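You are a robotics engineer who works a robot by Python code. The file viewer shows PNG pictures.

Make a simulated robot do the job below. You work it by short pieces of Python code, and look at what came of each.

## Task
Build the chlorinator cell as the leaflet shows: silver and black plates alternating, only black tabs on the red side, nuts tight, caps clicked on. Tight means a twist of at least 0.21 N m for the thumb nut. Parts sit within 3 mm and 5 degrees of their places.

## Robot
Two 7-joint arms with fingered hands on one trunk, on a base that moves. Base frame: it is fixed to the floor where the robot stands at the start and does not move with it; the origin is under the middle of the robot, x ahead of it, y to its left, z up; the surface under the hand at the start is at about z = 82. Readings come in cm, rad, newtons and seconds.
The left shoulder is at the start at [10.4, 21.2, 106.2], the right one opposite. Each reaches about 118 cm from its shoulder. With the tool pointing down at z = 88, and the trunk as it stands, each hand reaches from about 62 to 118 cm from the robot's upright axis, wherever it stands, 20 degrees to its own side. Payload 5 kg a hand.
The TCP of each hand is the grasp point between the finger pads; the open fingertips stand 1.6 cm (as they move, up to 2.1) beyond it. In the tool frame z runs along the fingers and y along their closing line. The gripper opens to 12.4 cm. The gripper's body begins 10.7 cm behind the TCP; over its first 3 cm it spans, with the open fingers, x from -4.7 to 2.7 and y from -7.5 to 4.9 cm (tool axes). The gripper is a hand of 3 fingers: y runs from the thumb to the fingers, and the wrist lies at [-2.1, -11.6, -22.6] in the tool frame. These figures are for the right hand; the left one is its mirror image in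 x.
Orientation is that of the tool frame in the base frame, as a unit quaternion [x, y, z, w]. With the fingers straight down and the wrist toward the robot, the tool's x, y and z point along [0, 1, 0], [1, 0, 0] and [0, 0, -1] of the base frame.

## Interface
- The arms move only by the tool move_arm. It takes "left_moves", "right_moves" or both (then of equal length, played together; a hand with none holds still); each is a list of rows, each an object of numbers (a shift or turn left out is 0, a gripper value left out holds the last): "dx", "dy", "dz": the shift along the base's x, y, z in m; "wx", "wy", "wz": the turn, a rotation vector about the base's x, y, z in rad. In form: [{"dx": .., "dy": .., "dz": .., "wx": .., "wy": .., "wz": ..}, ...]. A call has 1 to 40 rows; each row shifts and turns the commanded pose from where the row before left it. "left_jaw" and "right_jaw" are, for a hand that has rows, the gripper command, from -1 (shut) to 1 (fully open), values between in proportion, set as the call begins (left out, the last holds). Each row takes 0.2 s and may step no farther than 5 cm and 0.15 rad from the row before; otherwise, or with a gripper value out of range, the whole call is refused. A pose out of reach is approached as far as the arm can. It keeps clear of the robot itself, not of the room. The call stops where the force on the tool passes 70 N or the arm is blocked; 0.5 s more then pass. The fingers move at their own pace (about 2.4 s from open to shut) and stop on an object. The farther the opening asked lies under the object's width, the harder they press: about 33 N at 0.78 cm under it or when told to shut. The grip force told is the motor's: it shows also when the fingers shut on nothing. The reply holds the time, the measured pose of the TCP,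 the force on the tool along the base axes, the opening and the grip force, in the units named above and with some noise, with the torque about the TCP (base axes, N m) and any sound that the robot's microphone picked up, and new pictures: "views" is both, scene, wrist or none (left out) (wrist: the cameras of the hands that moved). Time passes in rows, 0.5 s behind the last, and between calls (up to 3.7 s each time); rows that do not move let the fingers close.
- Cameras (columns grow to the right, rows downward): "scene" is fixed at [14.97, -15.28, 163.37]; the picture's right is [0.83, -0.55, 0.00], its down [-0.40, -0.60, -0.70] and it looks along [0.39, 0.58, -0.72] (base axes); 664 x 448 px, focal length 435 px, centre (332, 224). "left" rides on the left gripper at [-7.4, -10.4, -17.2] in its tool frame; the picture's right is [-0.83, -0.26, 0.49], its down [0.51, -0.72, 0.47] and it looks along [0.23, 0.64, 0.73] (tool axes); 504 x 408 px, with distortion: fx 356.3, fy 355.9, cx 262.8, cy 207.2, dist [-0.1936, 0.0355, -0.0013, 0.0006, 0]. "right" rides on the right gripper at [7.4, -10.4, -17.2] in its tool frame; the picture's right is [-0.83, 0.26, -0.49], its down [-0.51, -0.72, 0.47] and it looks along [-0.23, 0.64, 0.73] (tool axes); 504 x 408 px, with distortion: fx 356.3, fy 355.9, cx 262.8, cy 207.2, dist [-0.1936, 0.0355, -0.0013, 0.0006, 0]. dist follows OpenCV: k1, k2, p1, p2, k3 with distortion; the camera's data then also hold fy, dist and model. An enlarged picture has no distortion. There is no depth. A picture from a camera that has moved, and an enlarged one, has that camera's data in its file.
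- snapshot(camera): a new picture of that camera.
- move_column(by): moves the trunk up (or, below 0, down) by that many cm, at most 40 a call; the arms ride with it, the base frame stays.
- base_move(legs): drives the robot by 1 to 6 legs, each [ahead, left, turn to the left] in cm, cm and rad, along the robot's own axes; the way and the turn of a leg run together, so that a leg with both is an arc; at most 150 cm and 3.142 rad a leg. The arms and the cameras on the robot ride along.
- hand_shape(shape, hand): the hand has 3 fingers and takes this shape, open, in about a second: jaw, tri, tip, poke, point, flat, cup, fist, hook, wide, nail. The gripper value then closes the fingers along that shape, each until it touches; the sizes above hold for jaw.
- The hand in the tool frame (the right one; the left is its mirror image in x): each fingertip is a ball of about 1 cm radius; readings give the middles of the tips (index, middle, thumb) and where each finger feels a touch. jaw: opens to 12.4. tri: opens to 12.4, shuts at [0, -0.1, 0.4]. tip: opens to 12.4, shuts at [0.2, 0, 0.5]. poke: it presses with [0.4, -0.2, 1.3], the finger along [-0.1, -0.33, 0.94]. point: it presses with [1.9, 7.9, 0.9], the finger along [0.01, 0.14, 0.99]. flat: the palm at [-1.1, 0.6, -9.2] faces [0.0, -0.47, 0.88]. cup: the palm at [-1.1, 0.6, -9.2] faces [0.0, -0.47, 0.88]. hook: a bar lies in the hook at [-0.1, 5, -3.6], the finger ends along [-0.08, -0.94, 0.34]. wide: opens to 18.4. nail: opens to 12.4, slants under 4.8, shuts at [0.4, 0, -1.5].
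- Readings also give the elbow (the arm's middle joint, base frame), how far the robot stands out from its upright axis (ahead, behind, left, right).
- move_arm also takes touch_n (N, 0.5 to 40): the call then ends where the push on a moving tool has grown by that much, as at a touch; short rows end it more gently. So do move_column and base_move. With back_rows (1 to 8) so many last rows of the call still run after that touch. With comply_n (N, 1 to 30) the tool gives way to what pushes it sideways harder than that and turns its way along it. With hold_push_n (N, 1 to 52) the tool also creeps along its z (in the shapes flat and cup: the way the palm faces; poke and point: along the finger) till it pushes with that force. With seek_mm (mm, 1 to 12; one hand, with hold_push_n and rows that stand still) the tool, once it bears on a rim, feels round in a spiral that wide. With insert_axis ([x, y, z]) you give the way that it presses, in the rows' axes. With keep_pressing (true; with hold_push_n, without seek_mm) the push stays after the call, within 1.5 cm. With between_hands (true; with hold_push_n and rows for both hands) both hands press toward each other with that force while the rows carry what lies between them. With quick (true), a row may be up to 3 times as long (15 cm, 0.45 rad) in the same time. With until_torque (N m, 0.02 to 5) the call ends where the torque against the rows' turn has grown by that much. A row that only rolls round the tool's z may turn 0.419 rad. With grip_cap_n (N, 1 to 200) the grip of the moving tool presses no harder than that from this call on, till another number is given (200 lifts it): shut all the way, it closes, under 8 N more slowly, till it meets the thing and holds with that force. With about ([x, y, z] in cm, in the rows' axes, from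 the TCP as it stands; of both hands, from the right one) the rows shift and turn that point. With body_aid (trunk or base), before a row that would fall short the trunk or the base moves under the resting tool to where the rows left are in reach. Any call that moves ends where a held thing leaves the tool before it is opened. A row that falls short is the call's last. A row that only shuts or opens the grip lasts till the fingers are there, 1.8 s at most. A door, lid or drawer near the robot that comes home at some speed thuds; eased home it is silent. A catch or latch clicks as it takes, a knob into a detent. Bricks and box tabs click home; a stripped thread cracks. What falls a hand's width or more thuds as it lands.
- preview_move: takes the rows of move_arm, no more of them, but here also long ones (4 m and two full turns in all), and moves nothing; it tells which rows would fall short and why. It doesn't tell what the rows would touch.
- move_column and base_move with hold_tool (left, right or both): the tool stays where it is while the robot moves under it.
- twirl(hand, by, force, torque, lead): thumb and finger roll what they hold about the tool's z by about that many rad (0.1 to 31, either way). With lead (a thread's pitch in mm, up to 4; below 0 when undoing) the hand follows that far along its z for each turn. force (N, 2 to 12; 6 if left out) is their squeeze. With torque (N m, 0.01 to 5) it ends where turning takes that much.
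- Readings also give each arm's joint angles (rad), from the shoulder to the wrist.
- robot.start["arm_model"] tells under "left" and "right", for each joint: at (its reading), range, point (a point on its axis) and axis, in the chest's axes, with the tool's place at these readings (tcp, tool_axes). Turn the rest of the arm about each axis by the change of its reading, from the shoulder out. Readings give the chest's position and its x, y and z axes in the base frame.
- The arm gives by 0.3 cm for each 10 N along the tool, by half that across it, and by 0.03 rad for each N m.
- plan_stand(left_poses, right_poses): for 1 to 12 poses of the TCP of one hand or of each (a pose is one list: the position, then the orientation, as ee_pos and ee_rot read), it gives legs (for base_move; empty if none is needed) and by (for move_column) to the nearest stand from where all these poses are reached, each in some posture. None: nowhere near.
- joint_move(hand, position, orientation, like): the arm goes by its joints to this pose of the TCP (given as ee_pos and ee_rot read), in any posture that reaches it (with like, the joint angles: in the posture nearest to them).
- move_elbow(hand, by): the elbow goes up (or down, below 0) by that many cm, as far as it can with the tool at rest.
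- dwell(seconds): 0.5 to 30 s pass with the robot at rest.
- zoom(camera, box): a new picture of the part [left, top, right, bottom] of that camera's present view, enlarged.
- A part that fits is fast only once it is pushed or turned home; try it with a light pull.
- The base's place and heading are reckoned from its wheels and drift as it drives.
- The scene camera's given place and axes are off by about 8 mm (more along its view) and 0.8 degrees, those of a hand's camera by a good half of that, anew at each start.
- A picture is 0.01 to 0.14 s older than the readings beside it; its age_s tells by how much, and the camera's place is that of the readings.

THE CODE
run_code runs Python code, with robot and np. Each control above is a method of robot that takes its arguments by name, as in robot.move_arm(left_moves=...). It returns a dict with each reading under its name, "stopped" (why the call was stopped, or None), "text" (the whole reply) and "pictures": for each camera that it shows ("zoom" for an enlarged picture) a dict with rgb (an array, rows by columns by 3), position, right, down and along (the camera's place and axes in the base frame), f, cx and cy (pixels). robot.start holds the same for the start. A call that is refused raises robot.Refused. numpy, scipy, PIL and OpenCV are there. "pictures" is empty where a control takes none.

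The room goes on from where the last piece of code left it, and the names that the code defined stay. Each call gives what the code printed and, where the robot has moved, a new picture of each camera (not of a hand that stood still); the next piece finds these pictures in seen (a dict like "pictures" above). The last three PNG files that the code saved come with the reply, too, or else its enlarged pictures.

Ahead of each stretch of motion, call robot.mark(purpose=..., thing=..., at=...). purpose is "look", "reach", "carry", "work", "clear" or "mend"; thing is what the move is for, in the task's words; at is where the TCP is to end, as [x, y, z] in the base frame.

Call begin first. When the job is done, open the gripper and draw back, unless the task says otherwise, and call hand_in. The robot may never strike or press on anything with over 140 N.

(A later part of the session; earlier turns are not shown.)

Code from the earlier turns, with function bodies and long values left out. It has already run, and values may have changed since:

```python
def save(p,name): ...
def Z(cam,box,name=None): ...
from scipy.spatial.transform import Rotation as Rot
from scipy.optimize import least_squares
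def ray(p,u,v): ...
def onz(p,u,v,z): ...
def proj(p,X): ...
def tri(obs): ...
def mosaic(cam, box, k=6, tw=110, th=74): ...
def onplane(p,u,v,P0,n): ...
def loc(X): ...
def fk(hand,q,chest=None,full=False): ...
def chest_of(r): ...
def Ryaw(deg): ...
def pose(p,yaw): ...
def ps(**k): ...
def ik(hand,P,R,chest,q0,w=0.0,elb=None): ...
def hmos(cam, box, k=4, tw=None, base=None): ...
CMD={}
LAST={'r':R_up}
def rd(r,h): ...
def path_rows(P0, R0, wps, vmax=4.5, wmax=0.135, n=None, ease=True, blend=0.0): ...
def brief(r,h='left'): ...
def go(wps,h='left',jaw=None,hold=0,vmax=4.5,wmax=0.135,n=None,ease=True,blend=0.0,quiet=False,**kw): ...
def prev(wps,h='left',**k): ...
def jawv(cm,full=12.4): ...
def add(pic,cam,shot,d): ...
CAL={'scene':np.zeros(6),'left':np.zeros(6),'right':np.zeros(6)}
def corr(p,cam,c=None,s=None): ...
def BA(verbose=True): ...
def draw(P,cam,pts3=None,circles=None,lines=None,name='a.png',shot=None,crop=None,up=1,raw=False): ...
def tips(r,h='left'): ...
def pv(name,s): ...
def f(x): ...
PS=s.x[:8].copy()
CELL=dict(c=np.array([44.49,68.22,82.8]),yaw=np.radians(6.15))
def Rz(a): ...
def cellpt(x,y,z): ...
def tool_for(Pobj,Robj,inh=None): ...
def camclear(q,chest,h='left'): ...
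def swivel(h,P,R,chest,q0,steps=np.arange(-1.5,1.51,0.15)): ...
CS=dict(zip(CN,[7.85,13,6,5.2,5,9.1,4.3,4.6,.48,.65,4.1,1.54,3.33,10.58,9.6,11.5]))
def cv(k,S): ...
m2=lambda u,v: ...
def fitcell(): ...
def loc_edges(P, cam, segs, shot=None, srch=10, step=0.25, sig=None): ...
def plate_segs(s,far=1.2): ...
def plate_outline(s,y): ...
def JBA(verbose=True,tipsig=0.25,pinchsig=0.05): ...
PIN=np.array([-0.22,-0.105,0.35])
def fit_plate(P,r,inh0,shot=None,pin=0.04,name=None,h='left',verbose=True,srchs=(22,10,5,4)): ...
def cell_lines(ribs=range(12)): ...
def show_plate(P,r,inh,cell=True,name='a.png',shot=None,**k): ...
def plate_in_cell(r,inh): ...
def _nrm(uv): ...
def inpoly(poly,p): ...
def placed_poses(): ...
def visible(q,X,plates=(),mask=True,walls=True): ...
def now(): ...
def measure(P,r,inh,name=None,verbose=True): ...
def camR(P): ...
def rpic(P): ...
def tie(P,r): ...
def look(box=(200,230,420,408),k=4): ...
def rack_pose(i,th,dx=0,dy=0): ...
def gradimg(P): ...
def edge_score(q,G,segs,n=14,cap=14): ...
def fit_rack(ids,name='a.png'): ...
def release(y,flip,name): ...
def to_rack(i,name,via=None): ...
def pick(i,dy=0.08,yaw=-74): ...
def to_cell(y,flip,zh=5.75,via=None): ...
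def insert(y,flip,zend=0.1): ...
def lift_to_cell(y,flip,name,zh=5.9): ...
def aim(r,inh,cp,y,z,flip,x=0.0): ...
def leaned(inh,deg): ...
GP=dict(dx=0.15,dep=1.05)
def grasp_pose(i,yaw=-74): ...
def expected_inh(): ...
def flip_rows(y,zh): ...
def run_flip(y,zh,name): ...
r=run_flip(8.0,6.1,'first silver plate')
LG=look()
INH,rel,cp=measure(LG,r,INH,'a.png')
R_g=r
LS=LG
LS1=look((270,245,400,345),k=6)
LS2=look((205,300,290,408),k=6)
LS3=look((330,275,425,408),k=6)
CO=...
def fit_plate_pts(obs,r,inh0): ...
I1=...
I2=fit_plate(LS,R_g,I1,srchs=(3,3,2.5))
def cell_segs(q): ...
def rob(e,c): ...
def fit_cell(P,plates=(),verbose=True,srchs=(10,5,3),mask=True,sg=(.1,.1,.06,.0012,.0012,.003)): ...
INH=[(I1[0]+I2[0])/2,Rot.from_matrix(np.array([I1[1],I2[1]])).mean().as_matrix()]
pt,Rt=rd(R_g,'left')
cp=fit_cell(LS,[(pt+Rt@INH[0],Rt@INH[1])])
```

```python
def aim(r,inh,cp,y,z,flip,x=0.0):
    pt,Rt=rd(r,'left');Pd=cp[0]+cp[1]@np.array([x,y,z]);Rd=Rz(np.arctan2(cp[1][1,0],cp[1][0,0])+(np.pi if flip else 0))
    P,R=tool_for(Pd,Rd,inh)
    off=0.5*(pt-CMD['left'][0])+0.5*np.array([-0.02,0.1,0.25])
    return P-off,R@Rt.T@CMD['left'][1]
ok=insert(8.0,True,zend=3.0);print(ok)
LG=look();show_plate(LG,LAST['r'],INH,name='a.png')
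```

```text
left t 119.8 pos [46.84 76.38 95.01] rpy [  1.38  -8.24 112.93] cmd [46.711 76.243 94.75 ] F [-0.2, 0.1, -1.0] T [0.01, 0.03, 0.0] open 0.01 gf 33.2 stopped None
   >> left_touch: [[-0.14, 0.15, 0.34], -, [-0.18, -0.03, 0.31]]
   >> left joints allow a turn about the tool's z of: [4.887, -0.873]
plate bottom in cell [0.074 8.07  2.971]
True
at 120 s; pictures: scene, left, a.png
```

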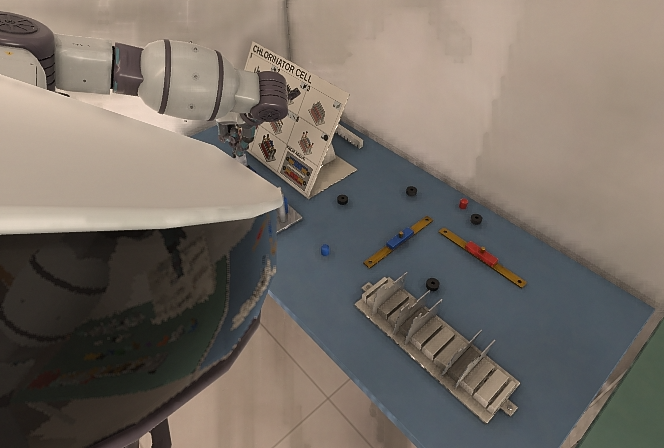

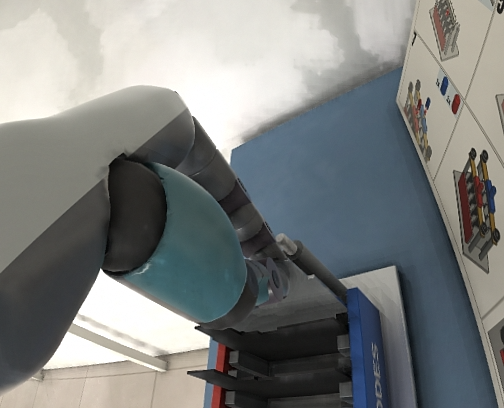

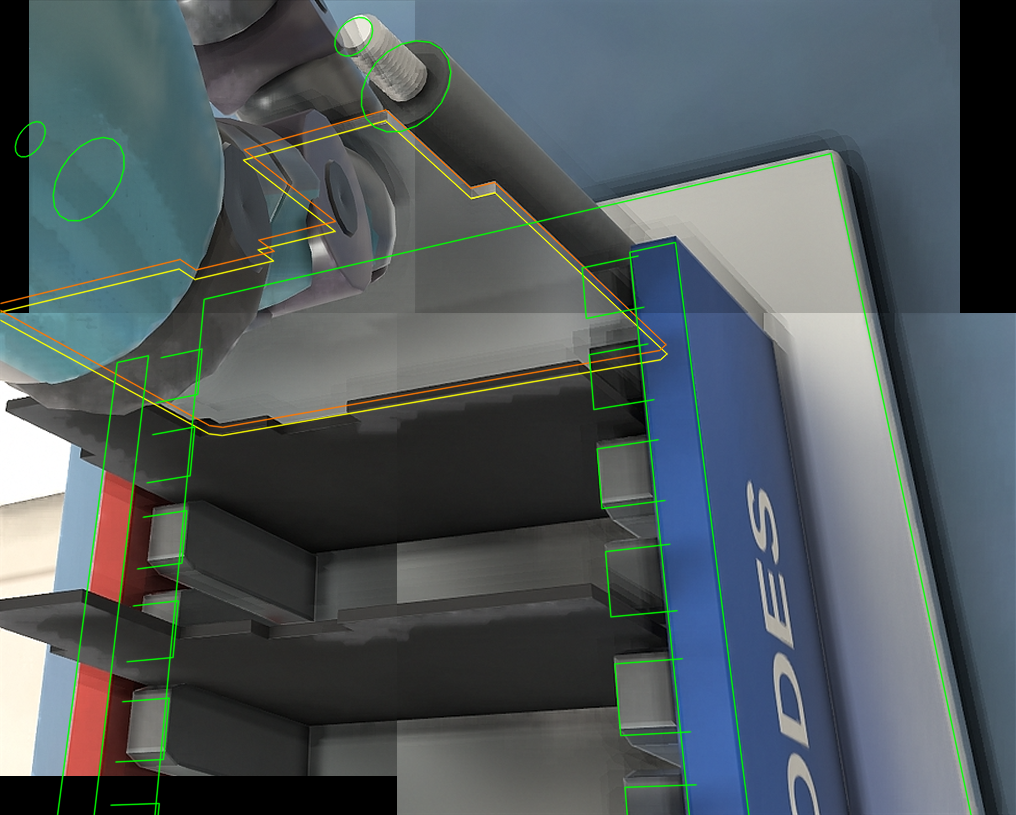

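```python
JO=jawv(0.55)
release(8.0,True,'first silver plate')
JO=jawv(0.75)
LG=look()
o,R=placed_poses()[-1]
draw(LG,'left',lines=cell_lines()+[plate_outline(PS,PS[3]/2)@R.T+o],name='a.png')
fit_rack([1,3,4,7,8],name=None)
```

```text
left t 121.2 pos [46.83 76.38 95.05] rpy [  1.38  -8.24 112.93] cmd [46.711 76.243 94.75 ] F [0.1, -0.3, -0.5] T [0.0, 0.0, -0.03] open 0.67 gf 0.1 stopped None
   >> left joints allow a turn about the tool's z of: [4.887, -0.873]
[[-0.35, 1.09, 0.43], [1.25, -0.37, -6.53], [-0.05, -1.32, 0.31]]
1 [107.852   0.026   0.   ] tab [52.41 22.19 92.05] [52.45 22.11 92.08]
3 [100.482   0.034   0.   ] tab [53.31 15.97 92.04] [53.32 15.99 92.11]
4 [108.807   0.03   -0.1  ] tab [53.65 12.92 92.05] [53.78 12.91 92.08]
7 [94.282  0.058  0.1  ] tab [55.23  3.46 92.03] [54.98  4.52 92.09]
8 [94.466  0.03  -0.1  ] tab [55.44  0.62 92.05] [55.54  0.6  92.07]
at 121 s; pictures: scene, left, a.png
```

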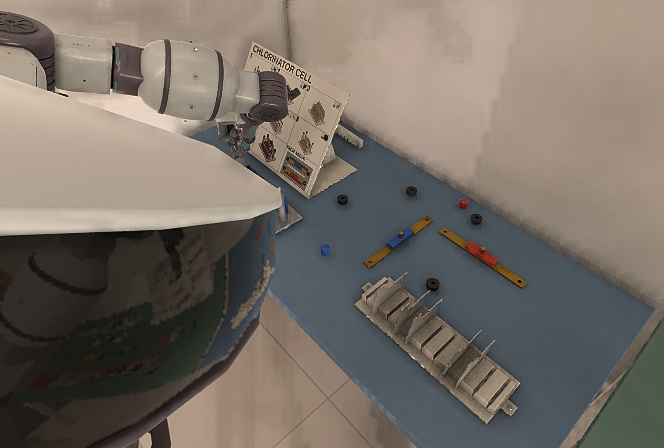

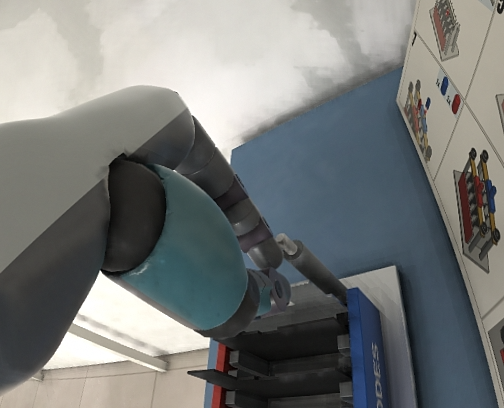

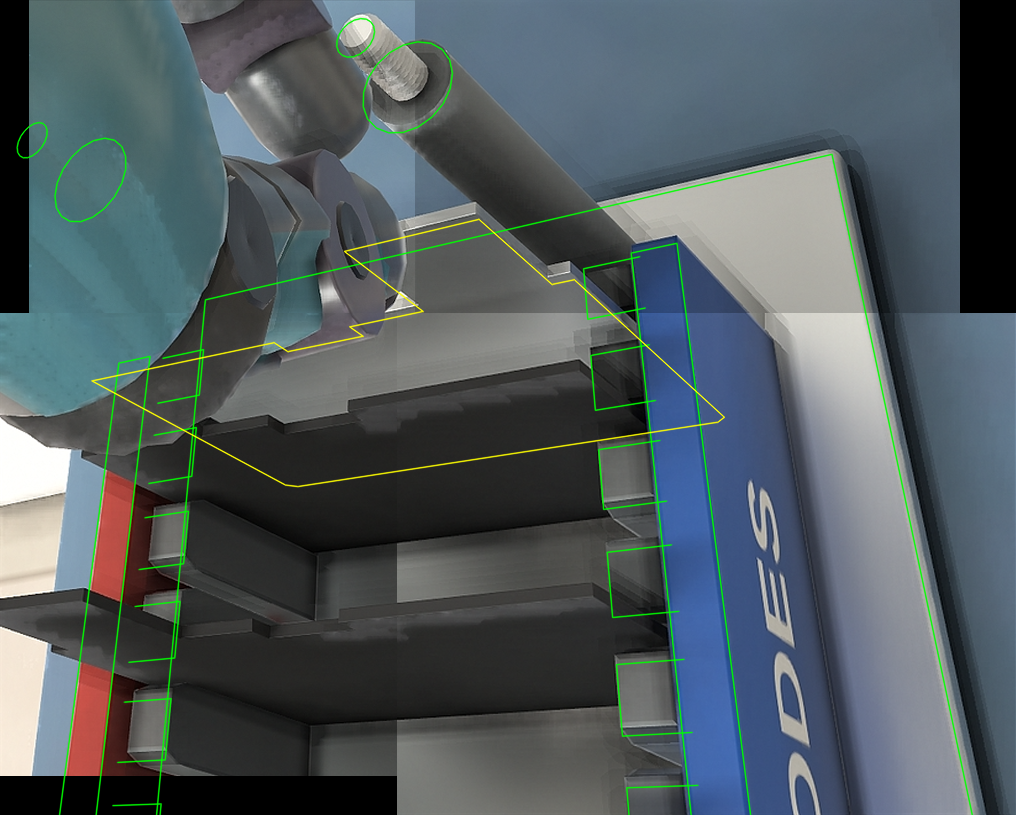

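```python
def to_rack_flip(i,name):
    Pg,Rg=grasp_pose(i);robot.mark(purpose='reach',thing=name,at=list(Pg))
    P0,R0=CMD['left']
    up=np.array([P0[0],P0[1],99.5])
    mid=(np.array([54,(P0[1]+Pg[1])/2,102.]),Ryaw(20))
    wps=[(up,R0),mid,(np.array([Pg[0],Pg[1]+2,100.]),Rg),(np.array([Pg[0],Pg[1],95.0]),Rg)]
    r=go(wps,blend=2.0,hold=1,wmax=0.145);print('elbow',r['left_elbow'],r['left_joint angles']);return r
def silver(i,y,name,zh=6.0):
    global INH,LG,rel,cp
    INH=expected_inh()
    r=to_rack_flip(i,name)
    if r['stopped'] or not pick(i,dy=0.0): return False
    r=run_flip(y,zh,name)
    if r['stopped']: return False
    LG=look();save(LG,'b.png');INH=fit_plate(LG,r,INH,srchs=(25,12,6,4));INH=fit_plate(LG,r,INH,srchs=(3,2.5))
    pt,Rt=rd(r,'left');cp=fit_cell(LG,[(pt+Rt@INH[0],Rt@INH[1])])
    print('plate in cell',cp[1].T@(pt+Rt@INH[0]-cp[0]),Rot.from_matrix(cp[1].T@Rt@INH[1]).as_euler('xyz',degrees=True))
    keep=dict(CELL);CELL['c']=cp[0];CELL['yaw']=np.arctan2(cp[1][1,0],cp[1][0,0]);show_plate(LG,r,INH,name='a.png');CELL.update(keep)
    return True
GP.update(dx=0.1,dep=1.0)
silver(1,4.8,'second silver plate')
```

```text
left t 127.1 pos [52.82 22.2  95.34] rpy [ -0.32   0.16 -73.79] cmd [52.716 22.211 95.   ] F [-0.9, 0.5, 1.0] T [0.01, -0.03, -0.01] open 0.66 gf 0.1 stopped None
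   >> left joints allow a turn about the tool's z of: [2.967, -0.175]
elbow [26.82, 63.05, 140.1] [-0.71, 2.037, 0.627, 2.15, 1.955, -0.478, -0.675]
at [52.85, 22.34, 91.67] want [52.716 22.211 91.467] F [-0.8, 0.1, 0.0] open 0.66
left t 130.3 pos [52.84 22.31 91.7 ] rpy [ -0.36  -0.07 -73.9 ] cmd [52.716 22.211 91.367] F [-0.3, -0.6, 0.5] T [-0.02, 0.02, 0.01] open 0.0 gf 32.8 stopped None
   >> left_touch: [[-0.33, 0.19, 0.39], -, [-0.11, 0.0, 0.26]]
   >> left joints allow a turn about the tool's z of: [2.967, 0.0]
[[-0.4, 0.74, 0.46], [1.24, -0.44, -6.39], [0.08, -0.68, 0.29]]
left t 137.2 pos [47.46 73.32 98.2 ] rpy [  0.71  -8.32 112.14] cmd [47.369 73.204 97.764] F [0.8, 0.7, -0.3] T [0.02, 0.0, 0.0] open 0.0 gf 32.8 stopped None
   >> left_touch: [[-0.21, 0.14, 0.41], -, [-0.06, 0.15, 0.28]]
   >> left joints allow a turn about the tool's z of: [4.887, -0.873]
elbow [10.64, 68.74, 132.93] [-0.255, 1.649, 0.279, 1.854, 0.965, -1.792, 2.307]
inliers [(61, 61), (42, 42), (5, 5), (6, 6), (2, 2)] rms 0.1
in hand [2.992 0.014 9.403] eul [  5.972   1.447 -15.554] pinch in plate [-3.354  0.191  9.001]
inliers [(61, 61), (42, 42), (5, 5), (6, 6), (2, 2)] rms 0.1
in hand [2.993 0.016 9.408] eul [  5.974   1.444 -15.55 ] pinch in plate [-3.355  0.193  9.005]
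cell fit: n 96 inl 82 shift [-0.047  0.169  0.019] rot mrad [ 0.21  -0.431  2.306]
plate in cell [0.015 5.081 6.042] [  -1.837   -1.495 -179.49 ]
at 137 s; pictures: scene, left, b.png, a.png
```

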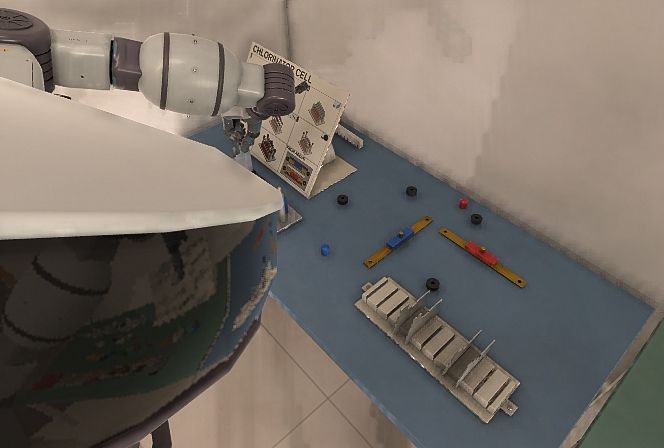

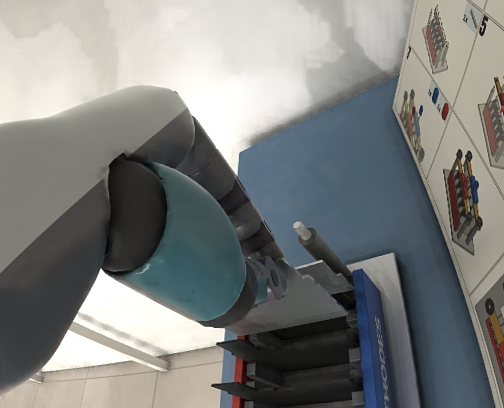

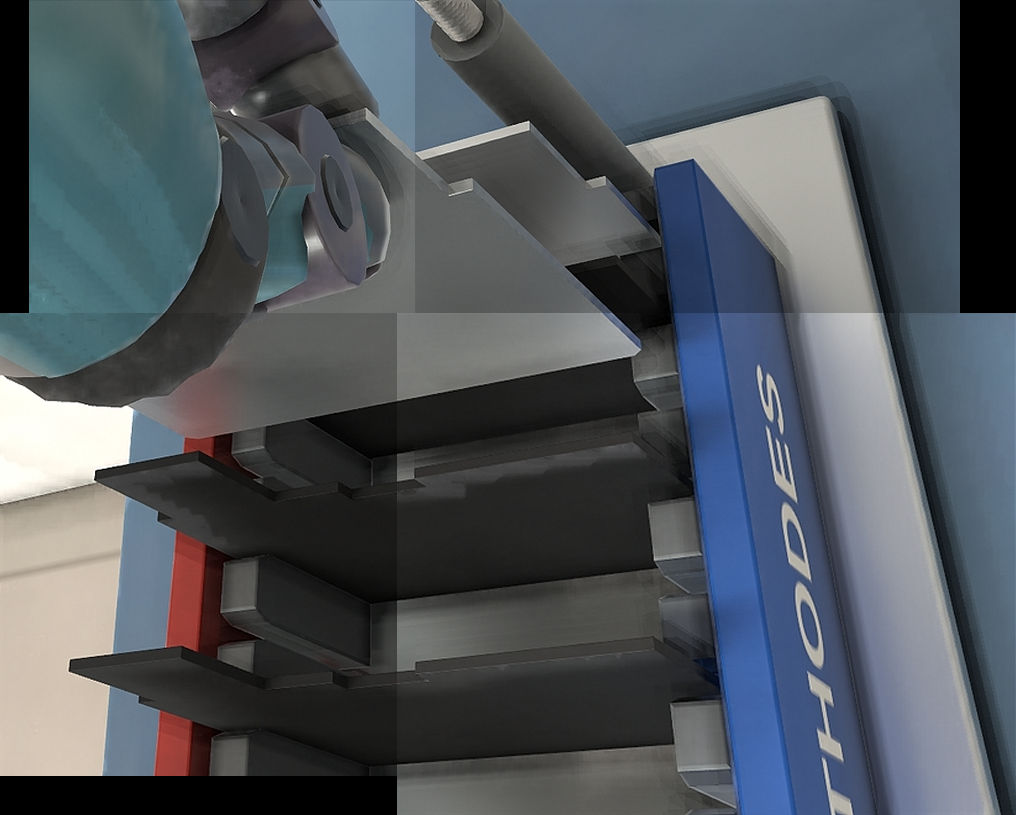

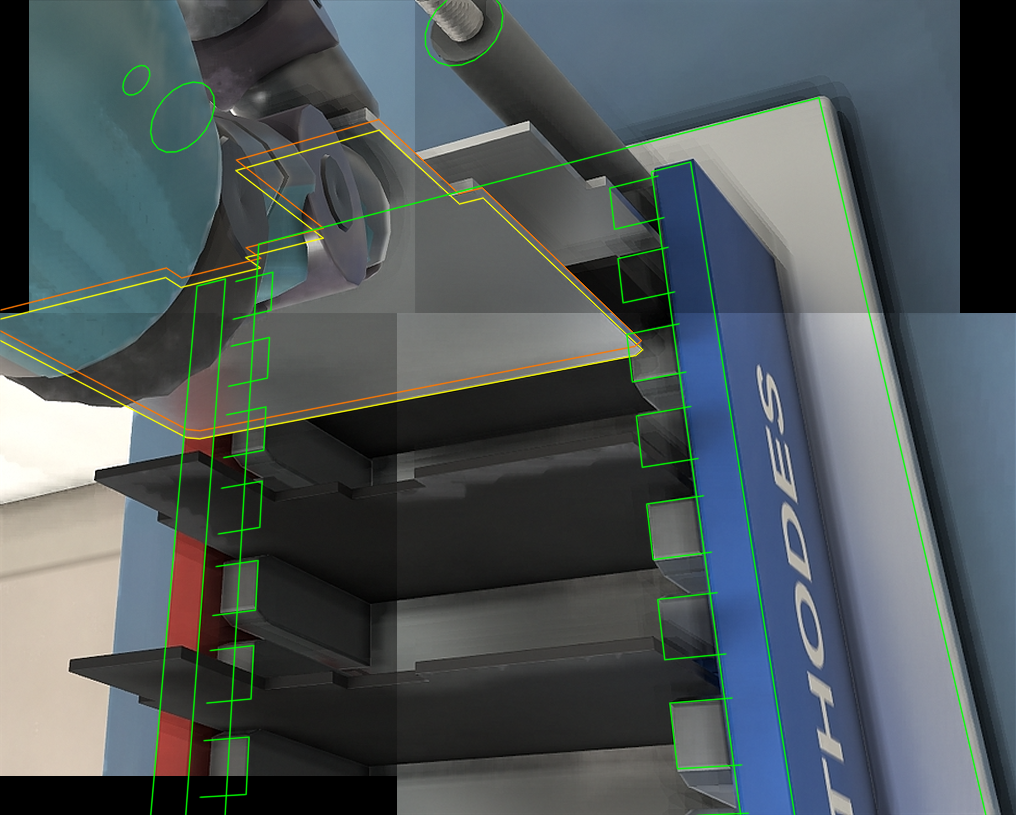

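```python
def fit_cell_pts(P,d,sg=(.12,.12,.12,.0015,.0015,.003)):
    q=corr(P,'left');C0=Rz(CELL['yaw']);c0=CELL['c'];X=np.array([cv(k,CS) for k in d]);U=np.array(list(d.values()))
    pose_=lambda x:(c0+C0@x[:3],C0@Rot.from_rotvec(x[3:]).as_matrix())
    def res(x):
        o,R=pose_(x);return (proj(q,X@R.T+o)-U).ravel()
    s=least_squares(lambda x:np.concatenate([rob(res(x),2)/1.2,x/np.array(sg)]),np.zeros(6),x_scale=np.array(sg))
    print(res(s.x).round(1));print('cell shift',s.x[:3],s.x[3:]*1000);return pose_(s.x)
def relp(r,inh,cp):
    pt,Rt=rd(r,'left');print('plate in cell',cp[1].T@(pt+Rt@inh[0]-cp[0]),Rot.from_matrix(cp[1].T@Rt@inh[1]).as_euler('xyz',degrees=True))
r=LAST['r']
I1=fit_plate_pts([(LG,dict(ta_B=(366,108),ta_F=(365,119),tan_F=(449,196),sn_B=(472,178),sn_F=(472,190),bn1_B=(640,342),bn1_F=(640,352),bn2_F=(634,356),bf2_F=(197,439),bf1_F=(185,437)))],r,INH)
cp1=fit_cell_pts(LG,{('wall',1,1,'xo',1):(694,160),('wall',1,1,'xi',1):(654,170),('wall',1,1,'xo',0):(776,257),('rib',1,7,1,'t'):(649,504),('rib',1,7,-1,'t'):(656,561),('rib',1,5,1,'t'):(671,704),('rib',1,5,-1,'t'):(679,771),('rib',-1,7,1,'t'):(258,559),('rib',-1,7,-1,'t'):(255,608),('rib',-1,7,-1,'b'):(370,665),('rib',-1,9,-1,'t'):(266,447),('rib',-1,5,1,'t'):(247,735)})
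def plate_segs(s,far=1.2):
    W,Hs,Ht,t,ta,tb,ch,nw=s;h=t/2
    return [(np.array(a,float),np.array(b,float)) for a,b in [((-W/2+.4,h,0),(W/2-.4,h,0)),((-W/2,-h,.4),(-W/2,-h,Hs-.15)),((W/2,h,.35),(W/2,h,far)),((-W/2+ta,-h,Hs+.7),(-W/2+ta,-h,Ht-.2)),((-W/2+.04,-h,Hs),(-W/2+ta-.1,-h,Hs)),((-W/2+.04,h,Hs),(-W/2+ta-.06,h,Hs)),((-W/2+ta+.03,-h,Ht),(-W/2+ta+.5,-h,Ht)),((-W/2+ta+.03,h,Ht),(-W/2+ta+.4,h,Ht))]]
def fit_plate2(P,r,inh0):
    base=fit_plate(P,r,inh0,srchs=(25,12,6),verbose=False);q=corr(P,'left');G=gradimg(P);pt,Rt=rd(r,'left');res=[]
    b0=base[0]
    for a in (-1.6,-.8,0,.8,1.6):
        R=base[1]@Rot.from_rotvec(np.radians([-a,a*1.1,0])*np.array([1,1,0])).as_matrix() if False else None
    # slide the top of the plate along the tab's side edge, keeping the lower corners' pixels
    keys=['bn1_F','bn2_F','bf1_F','bf2_F','sn_B','ta_B'];W_=lambda I,X:(X@I[1].T+I[0])@Rt.T+pt
    X=np.array([pv(k,PS) for k in keys]);U=proj(q,W_(base,X));dirn=(U[4]-U[0])/np.linalg.norm(U[4]-U[0])
    for s_ in (-21,-14,-7,0,7,14,21):
        V=U.copy();V[4]+=dirn*s_;V[5]+=dirn*s_*1.4
        def f(x):
            I=[base[0]+x[:3],Rot.from_rotvec(x[3:]).as_matrix()@base[1]];return (proj(q,W_(I,X))-V).ravel()
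        x=least_squares(f,np.zeros(6)).x;I=[base[0]+x[:3],Rot.from_rotvec(x[3:]).as_matrix()@base[1]]
        I=fit_plate(P,r,I,srchs=(3,3,2.5),verbose=False)
        sg=[tuple(W_(I,np.array(s))) for s in plate_segs(PS)[4:]]
        res.append((sum(edge_score(q,G,[s],n=6)/np.linalg.norm(s[1]-s[0]) for s in sg),I))
    print('scores',[round(float(a[0]),1) for a in res])
    return fit_plate(P,r,max(res,key=lambda a:a[0])[1],srchs=(2.5,))
I2=fit_plate2(LG,r,INH)
relp(r,I1,cp1);relp(r,I2,cp1);relp(r,I2,cp)
pt,Rt=rd(r,'left');cp2=fit_cell(LG,[(pt+Rt@I2[0],Rt@I2[1])],sg=(.12,.12,.12,.0015,.0015,.003));relp(r,I2,cp2)
keep=dict(CELL);CELL['c']=cp1[0];CELL['yaw']=np.arctan2(cp1[1][1,0],cp1[1][0,0]);show_plate(LG,r,I2,name='a.png');CELL.update(keep)
```

```text
[-0.7 -0.2  0.3 -0.7 -0.   0.1 -0.   1.9  0.5  0.1 -0.7 -0.2  0.4 -1.1 -0.   0.8  0.7 -0.2 -0.5  0.2]
in hand [ 2.977 -0.057  9.228] eul [  7.222   2.247 -15.932] pinch in plate [-3.433  0.275  8.785]
[ 0.4 -0.   1.  -0.3 -0.8  3.4 -0.3 -0.1 -1.  -1.2  0.3  0.3 -0.2 -0.5  0.1 -0.8  0.3  0.1  0.2  2.7 -1.8  0.5  1.3  0.5]
cell shift [0.028 0.143 0.138] [ 0.519 -0.001 -3.203]
scores [4.3, 3.9, 7.4, 15.8, 8.9, 10.2, 6.9]
inliers [(61, 61), (42, 42), (5, 5), (10, 10), (0, 2), (2, 2), (3, 3), (2, 2)] rms 0.14
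in hand [ 2.931 -0.067  9.187] eul [  6.986   2.292 -15.787] pinch in plate [-3.393  0.245  8.743]
plate in cell [-0.046  5.021  6.089] [  -0.55    -0.726 -179.662]
plate in cell [0.003 5.019 6.128] [  -0.793   -0.663 -179.525]
plate in cell [0.109 4.991 6.248] [  -0.811   -0.687 -179.84 ]
cell fit: n 95 inl 78 shift [-0.037  0.167  0.033] rot mrad [ 0.376 -0.655  2.36 ]
plate in cell [0.101 4.994 6.233] [  -0.802   -0.7   -179.843]
at 137 s; pictures: a.png
```

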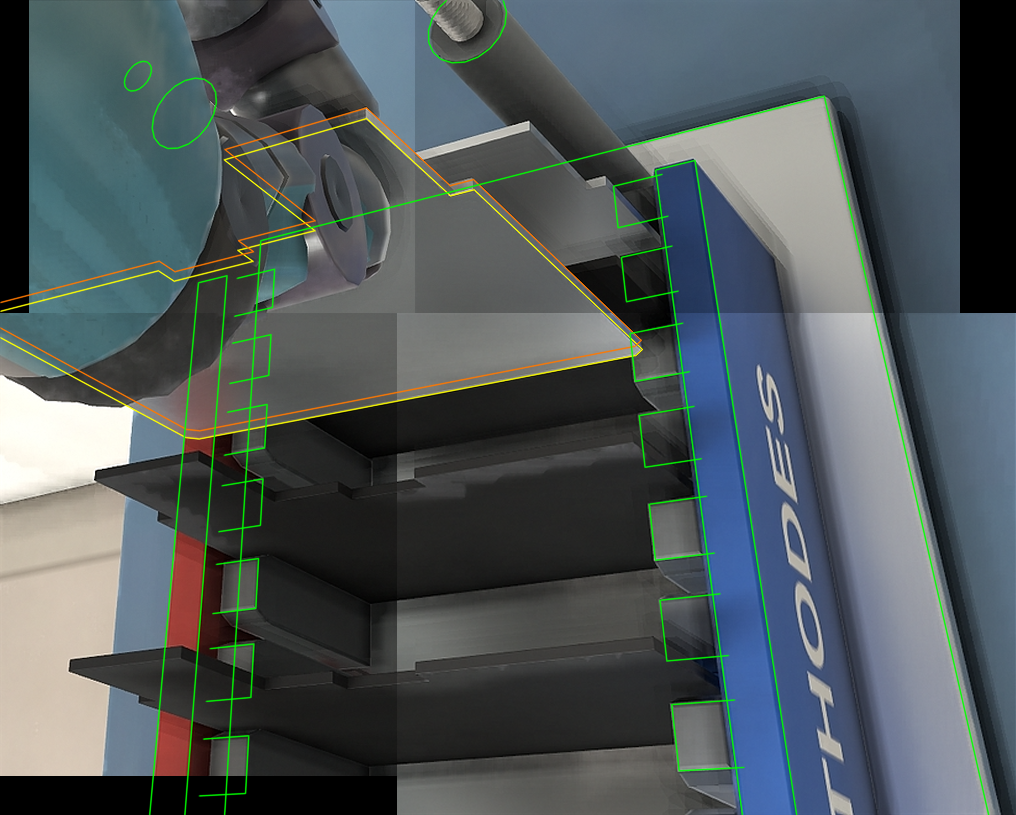

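```python
INH=I2;cp=cp1
def aim(r,inh,cp,y,z,flip,x=0.0):
    pt,Rt=rd(r,'left');Pd=cp[0]+cp[1]@np.array([x,y,z]);Rd=Rz(np.arctan2(cp[1][1,0],cp[1][0,0])+(np.pi if flip else 0))
    P,R=tool_for(Pd,Rd,inh)
    off=0.5*(pt-CMD['left'][0])+0.5*np.array([0.1,0.14,0.27])
    return P-off,R@Rt.T@CMD['left'][1]
ok=insert(4.8,True,zend=0.2);print(ok)
LG=look();show_plate(LG,LAST['r'],INH,name='a.png')
fit_rack([3,4,7,8],name=None)
```

```text
left t 140.2 pos [47.42 73.14 92.46] rpy [  0.22  -7.4  111.7 ] cmd [47.265 73.069 91.961] F [-0.5, -0.3, -0.1] T [0.0, -0.03, 0.02] open 0.0 gf 33.1 stopped None
   >> left_touch: [[-0.17, 0.19, 0.45], -, [-0.2, 0.0, 0.24]]
   >> left joints allow a turn about the tool's z of: [4.887, -0.698]
plate bottom in cell [0.063 4.751 0.343]
True
3 [100.698   0.038  -0.1  ] tab [53.22 15.92 92.04] [53.32 15.99 92.11]
4 [109.001   0.03   -0.1  ] tab [53.65 12.92 92.05] [53.78 12.91 92.08]
7 [93.838  0.058  0.1  ] tab [55.23  3.46 92.03] [54.98  4.52 92.09]
8 [93.856  0.03  -0.1  ] tab [55.44  0.62 92.05] [55.54  0.6  92.07]
at 140 s; pictures: scene, left, a.png
```

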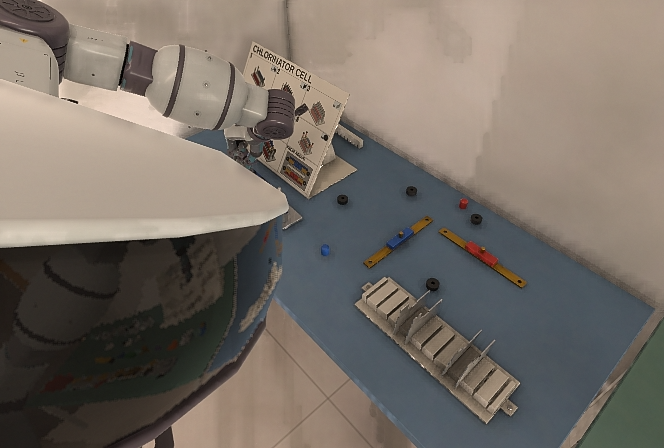

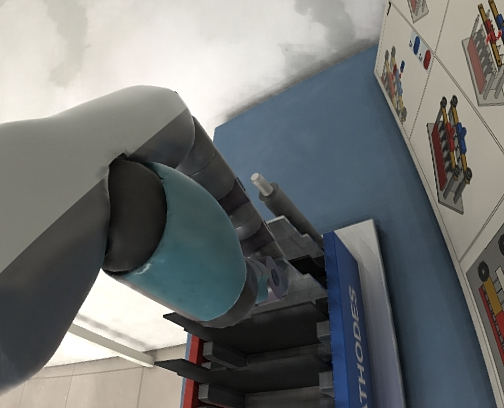

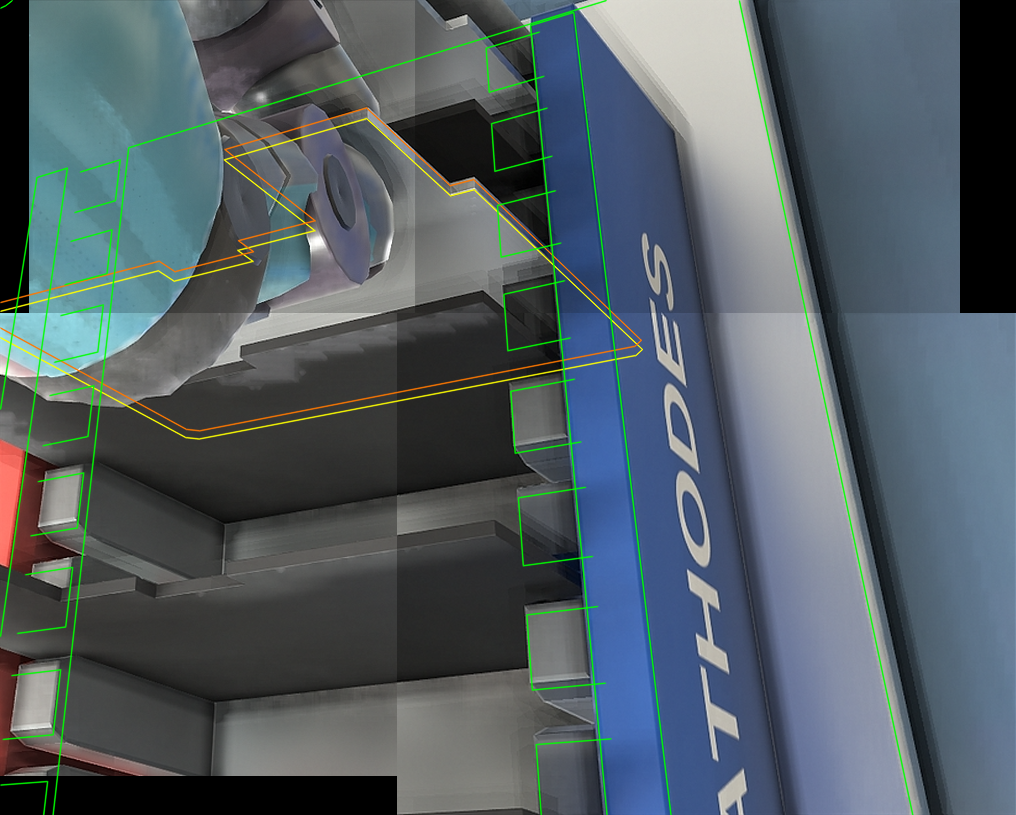

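```python
def sync(): CMD['left']=list(rd(LAST['r'],'left'))
def aim(r,inh,cp,y,z,flip,x=0.0):
    pt,Rt=rd(r,'left');Pd=cp[0]+cp[1]@np.array([x,y,z]);Rd=Rz(np.arctan2(cp[1][1,0],cp[1][0,0])+(np.pi if flip else 0))
    P,R=tool_for(Pd,Rd,inh)
    return P-0.75*(pt-CMD['left'][0]),R@Rt.T@CMD['left'][1]
def silver(i,y,name,zh=6.0):
    global INH,LG,rel,cp
    sync();INH=expected_inh()
    r=to_rack_flip(i,name)
    if r['stopped'] or not pick(i,dy=0.0): return False
    r=run_flip(y,zh,name)
    if r['stopped']: return False
    LG=look();save(LG,'b.png');INH=fit_plate2(LG,r,INH)
    pt,Rt=rd(r,'left');cp=fit_cell(LG,[(pt+Rt@INH[0],Rt@INH[1])],sg=(.12,.12,.12,.0015,.0015,.003))
    cp=(cp[0]+np.array([0.06,0,0.05]),cp[1]);relp(r,INH,cp)
    keep=dict(CELL);CELL['c']=cp[0];CELL['yaw']=np.arctan2(cp[1][1,0],cp[1][0,0]);show_plate(LG,r,INH,name='a.png');CELL.update(keep)
    return True
JO=jawv(0.6)
release(4.8,True,'second silver plate')
GP.update(dx=0.1,dep=0.95)
silver(3,1.6,'third silver plate')
```

```text
left t 141.6 pos [47.41 73.14 92.46] rpy [  0.22  -7.4  111.7 ] cmd [47.265 73.069 91.961] F [-0.7, 0.2, -1.1] T [0.03, -0.03, 0.0] open 0.89 gf 0.8 stopped None
   >> left joints allow a turn about the tool's z of: [4.887, -0.698]
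[[-0.36, 1.14, 0.43], [1.22, -0.31, -7.1], [0.0, -1.01, 0.17]]
left t 147.7 pos [53.51 16.09 94.73] rpy [  0.02   0.11 -73.9 ] cmd [53.526 15.944 95.   ] F [-0.7, -0.1, 0.7] T [-0.01, -0.01, 0.04] open 0.8 gf 0.0 stopped None
   >> left joints allow a turn about the tool's z of: [3.142, 0.0]
elbow [32.73, 58.14, 142.88] [-0.726, 2.211, 0.611, 2.162, 1.852, -0.34, -0.463]
at [53.58, 16.04, 91.27] want [53.526 15.944 91.514] F [0.6, 0.4, 0.2] open 0.8
left t 151.0 pos [53.61 16.03 91.25] rpy [  0.    0.  -73.9] cmd [53.526 15.944 91.414] F [0.6, -0.6, 0.9] T [-0.03, -0.05, 0.06] open 0.0 gf 33.0 stopped None
   >> left_touch: [[-0.23, 0.11, 0.36], -, [-0.07, -0.08, 0.38]]
   >> left joints allow a turn about the tool's z of: [2.443, 0.0]
[[-0.37, 0.74, 0.46], [1.29, -0.5, -6.28], [0.02, -0.74, 0.33]]
left t 157.9 pos [47.81 69.97 97.65] rpy [  0.9   -8.   112.02] cmd [47.703 70.022 97.814] F [-0.5, -0.7, -0.1] T [-0.04, -0.01, 0.04] open 0.0 gf 32.9 stopped None
   >> left_touch: [[-0.22, 0.21, 0.38], -, [-0.25, 0.07, 0.28]]
   >> left joints allow a turn about the tool's z of: [5.061, -0.698]
elbow [12.8, 68.12, 136.3] [-0.225, 1.744, 0.194, 1.906, 1.059, -1.749, 2.417]
scores [4.5, 5.3, 5.7, 7.8, 13.1, 13.6, 12.0]
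inliers [(61, 61), (42, 42), (1, 1), (10, 10), (2, 2), (2, 2), (2, 2), (0, 0)] rms 0.25
in hand [ 2.793 -0.348  8.204] eul [  7.87    3.488 -15.981] pinch in plate [-3.302 -0.003  7.741]
cell fit: n 101 inl 96 shift [-0.081  0.131 -0.027] rot mrad [ 0.069 -0.553 -0.423]
plate in cell [0.317 1.26  6.629] [  0.429   0.374 179.868]
at 158 s; pictures: scene, left, b.png, a.png
```

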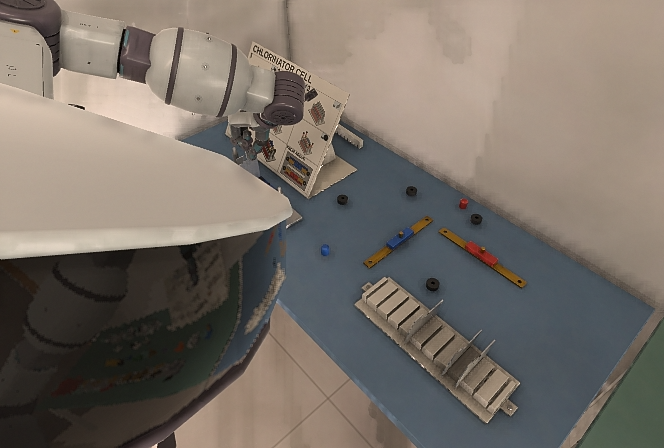

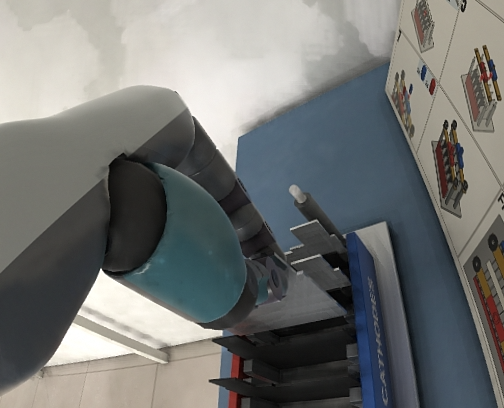

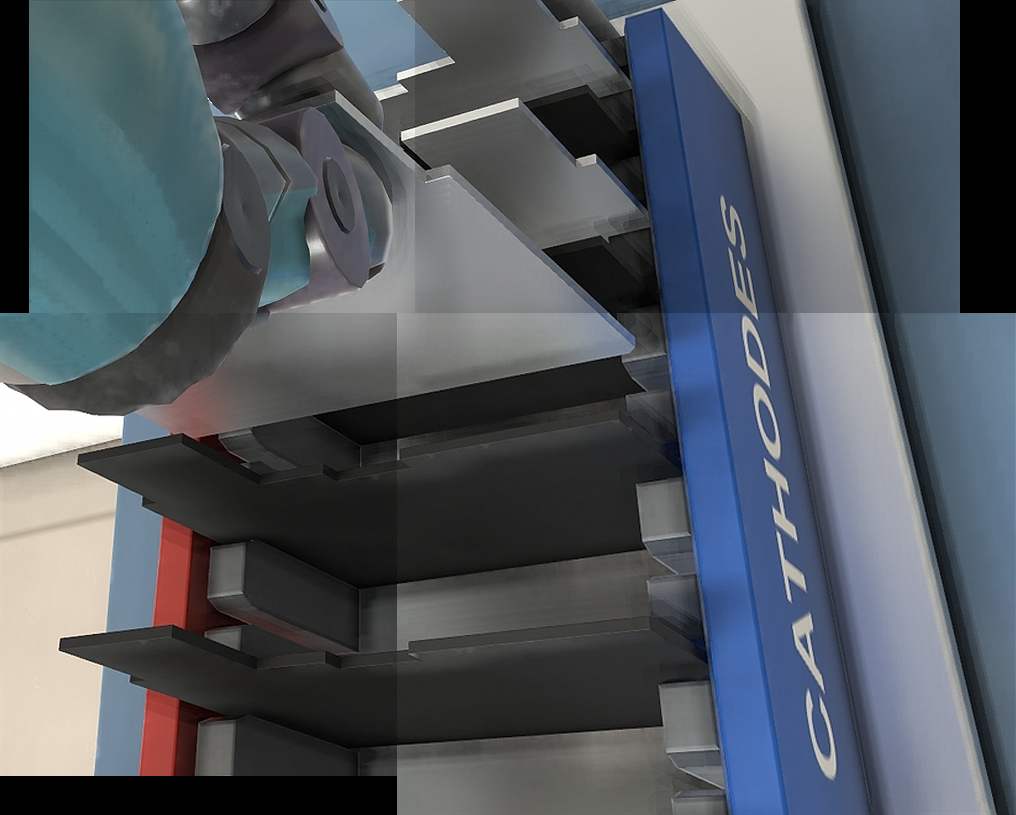

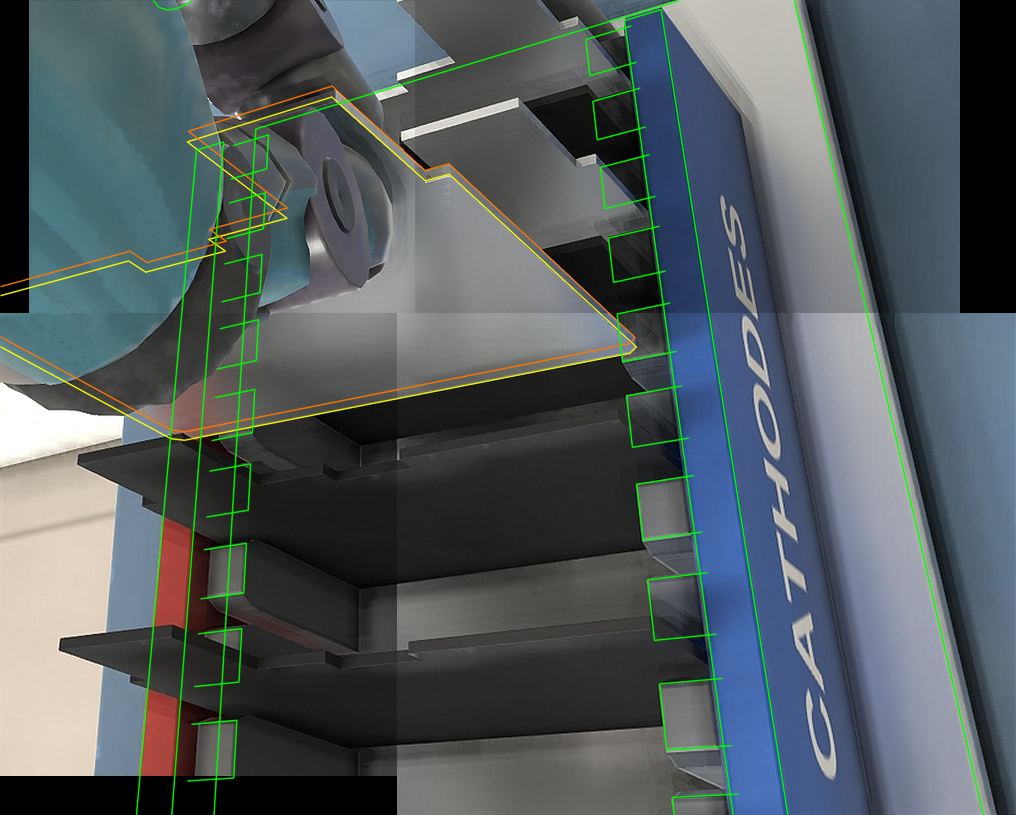

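```python
Za=tie(Z('left',[205,310,265,358]),LAST['r']);save(Za,'a.png')
Zb=look((270,245,360,335),k=6);save(Zb,'b.png')
```

```text
at 158 s; pictures: a.png, b.png
```

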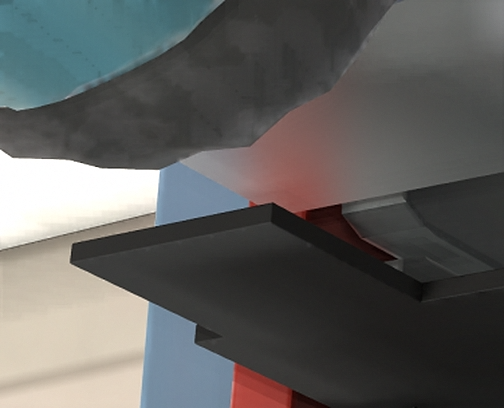

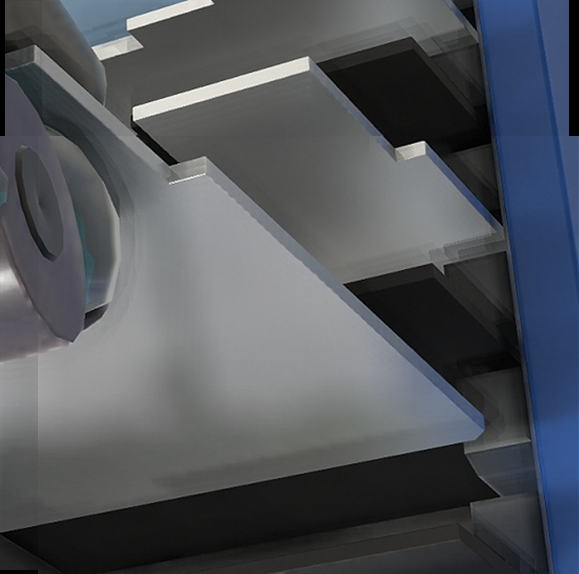

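```python
_pv=pv
def pv(name,s):
    if name=='bf_F': return np.array([s[0]/2,s[3]/2,0])
    return _pv(name,s)
r=LAST['r']
I1=fit_plate_pts([(Za,dict(bf_F=(278.6,214.2))),(Zb,dict(ta_B=(35,45),ta_F=(35,61),tan_F=(170,184),sn_B=(205,157),sn_F=(205,174),bn1_B=(484,419),bn1_F=(484,431),bn2_F=(477,439)))],r,INH)
I2=fit_plate(LG,r,I1,srchs=(2.5,2.5))
relp(r,I1,cp);relp(r,I2,cp)
```

```text
[ 0.3  0.  -0.8 -0.4 -1.4 -0.5  1.1 -0.2  0.9  2.   1.2  0.4 -0.9 -2.1  0.6 -0.1 -1.6  1.2]
in hand [ 2.889 -0.169  8.738] eul [  8.332   3.922 -16.223] pinch in plate [-3.534  0.263  8.214]
inliers [(61, 61), (42, 42), (5, 5), (10, 10), (0, 2), (1, 2), (3, 3), (1, 2)] rms 0.22
in hand [ 2.861 -0.197  8.651] eul [  8.17    3.822 -16.076] pinch in plate [-3.481  0.217  8.138]
plate in cell [0.148 1.472 6.127] [  0.904   0.773 179.572]
plate in cell [0.187 1.442 6.209] [  0.734   0.693 179.73 ]
at 158 s; pictures: none, as the robot has not moved
```

```python
def avg(a,b): return [(a[0]+b[0])/2,Rot.from_matrix(np.array([a[1],b[1]])).mean().as_matrix()]
INH=avg(I1,I2)
ok=insert(1.6,True,zend=0.55);print(ok)
LG=look();show_plate(LG,LAST['r'],INH,name='a.png')
fit_rack([4,7,8],name=None)
```

```text
left t 160.7 pos [47.76 70.13 91.95] rpy [  1.33  -9.26 112.33] cmd [47.677 70.045 92.109] F [0.4, -1.1, -0.4] T [-0.02, -0.04, -0.02] open 0.0 gf 32.5 stopped None
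   >> left_touch: [[-0.28, 0.2, 0.48], -, [-0.23, 0.02, 0.42]]
   >> left joints allow a turn about the tool's z of: [6.283, -0.698]
plate bottom in cell [0.016 1.762 0.515]
True
4 [92.234  0.062  0.   ] tab [53.8  12.63 92.03] [53.78 12.91 92.08]
7 [94.064  0.058  0.1  ] tab [55.23  3.46 92.03] [54.98  4.52 92.09]
8 [94.634  0.03  -0.1  ] tab [55.44  0.62 92.05] [55.54  0.6  92.07]
at 161 s; pictures: scene, left, a.png
```

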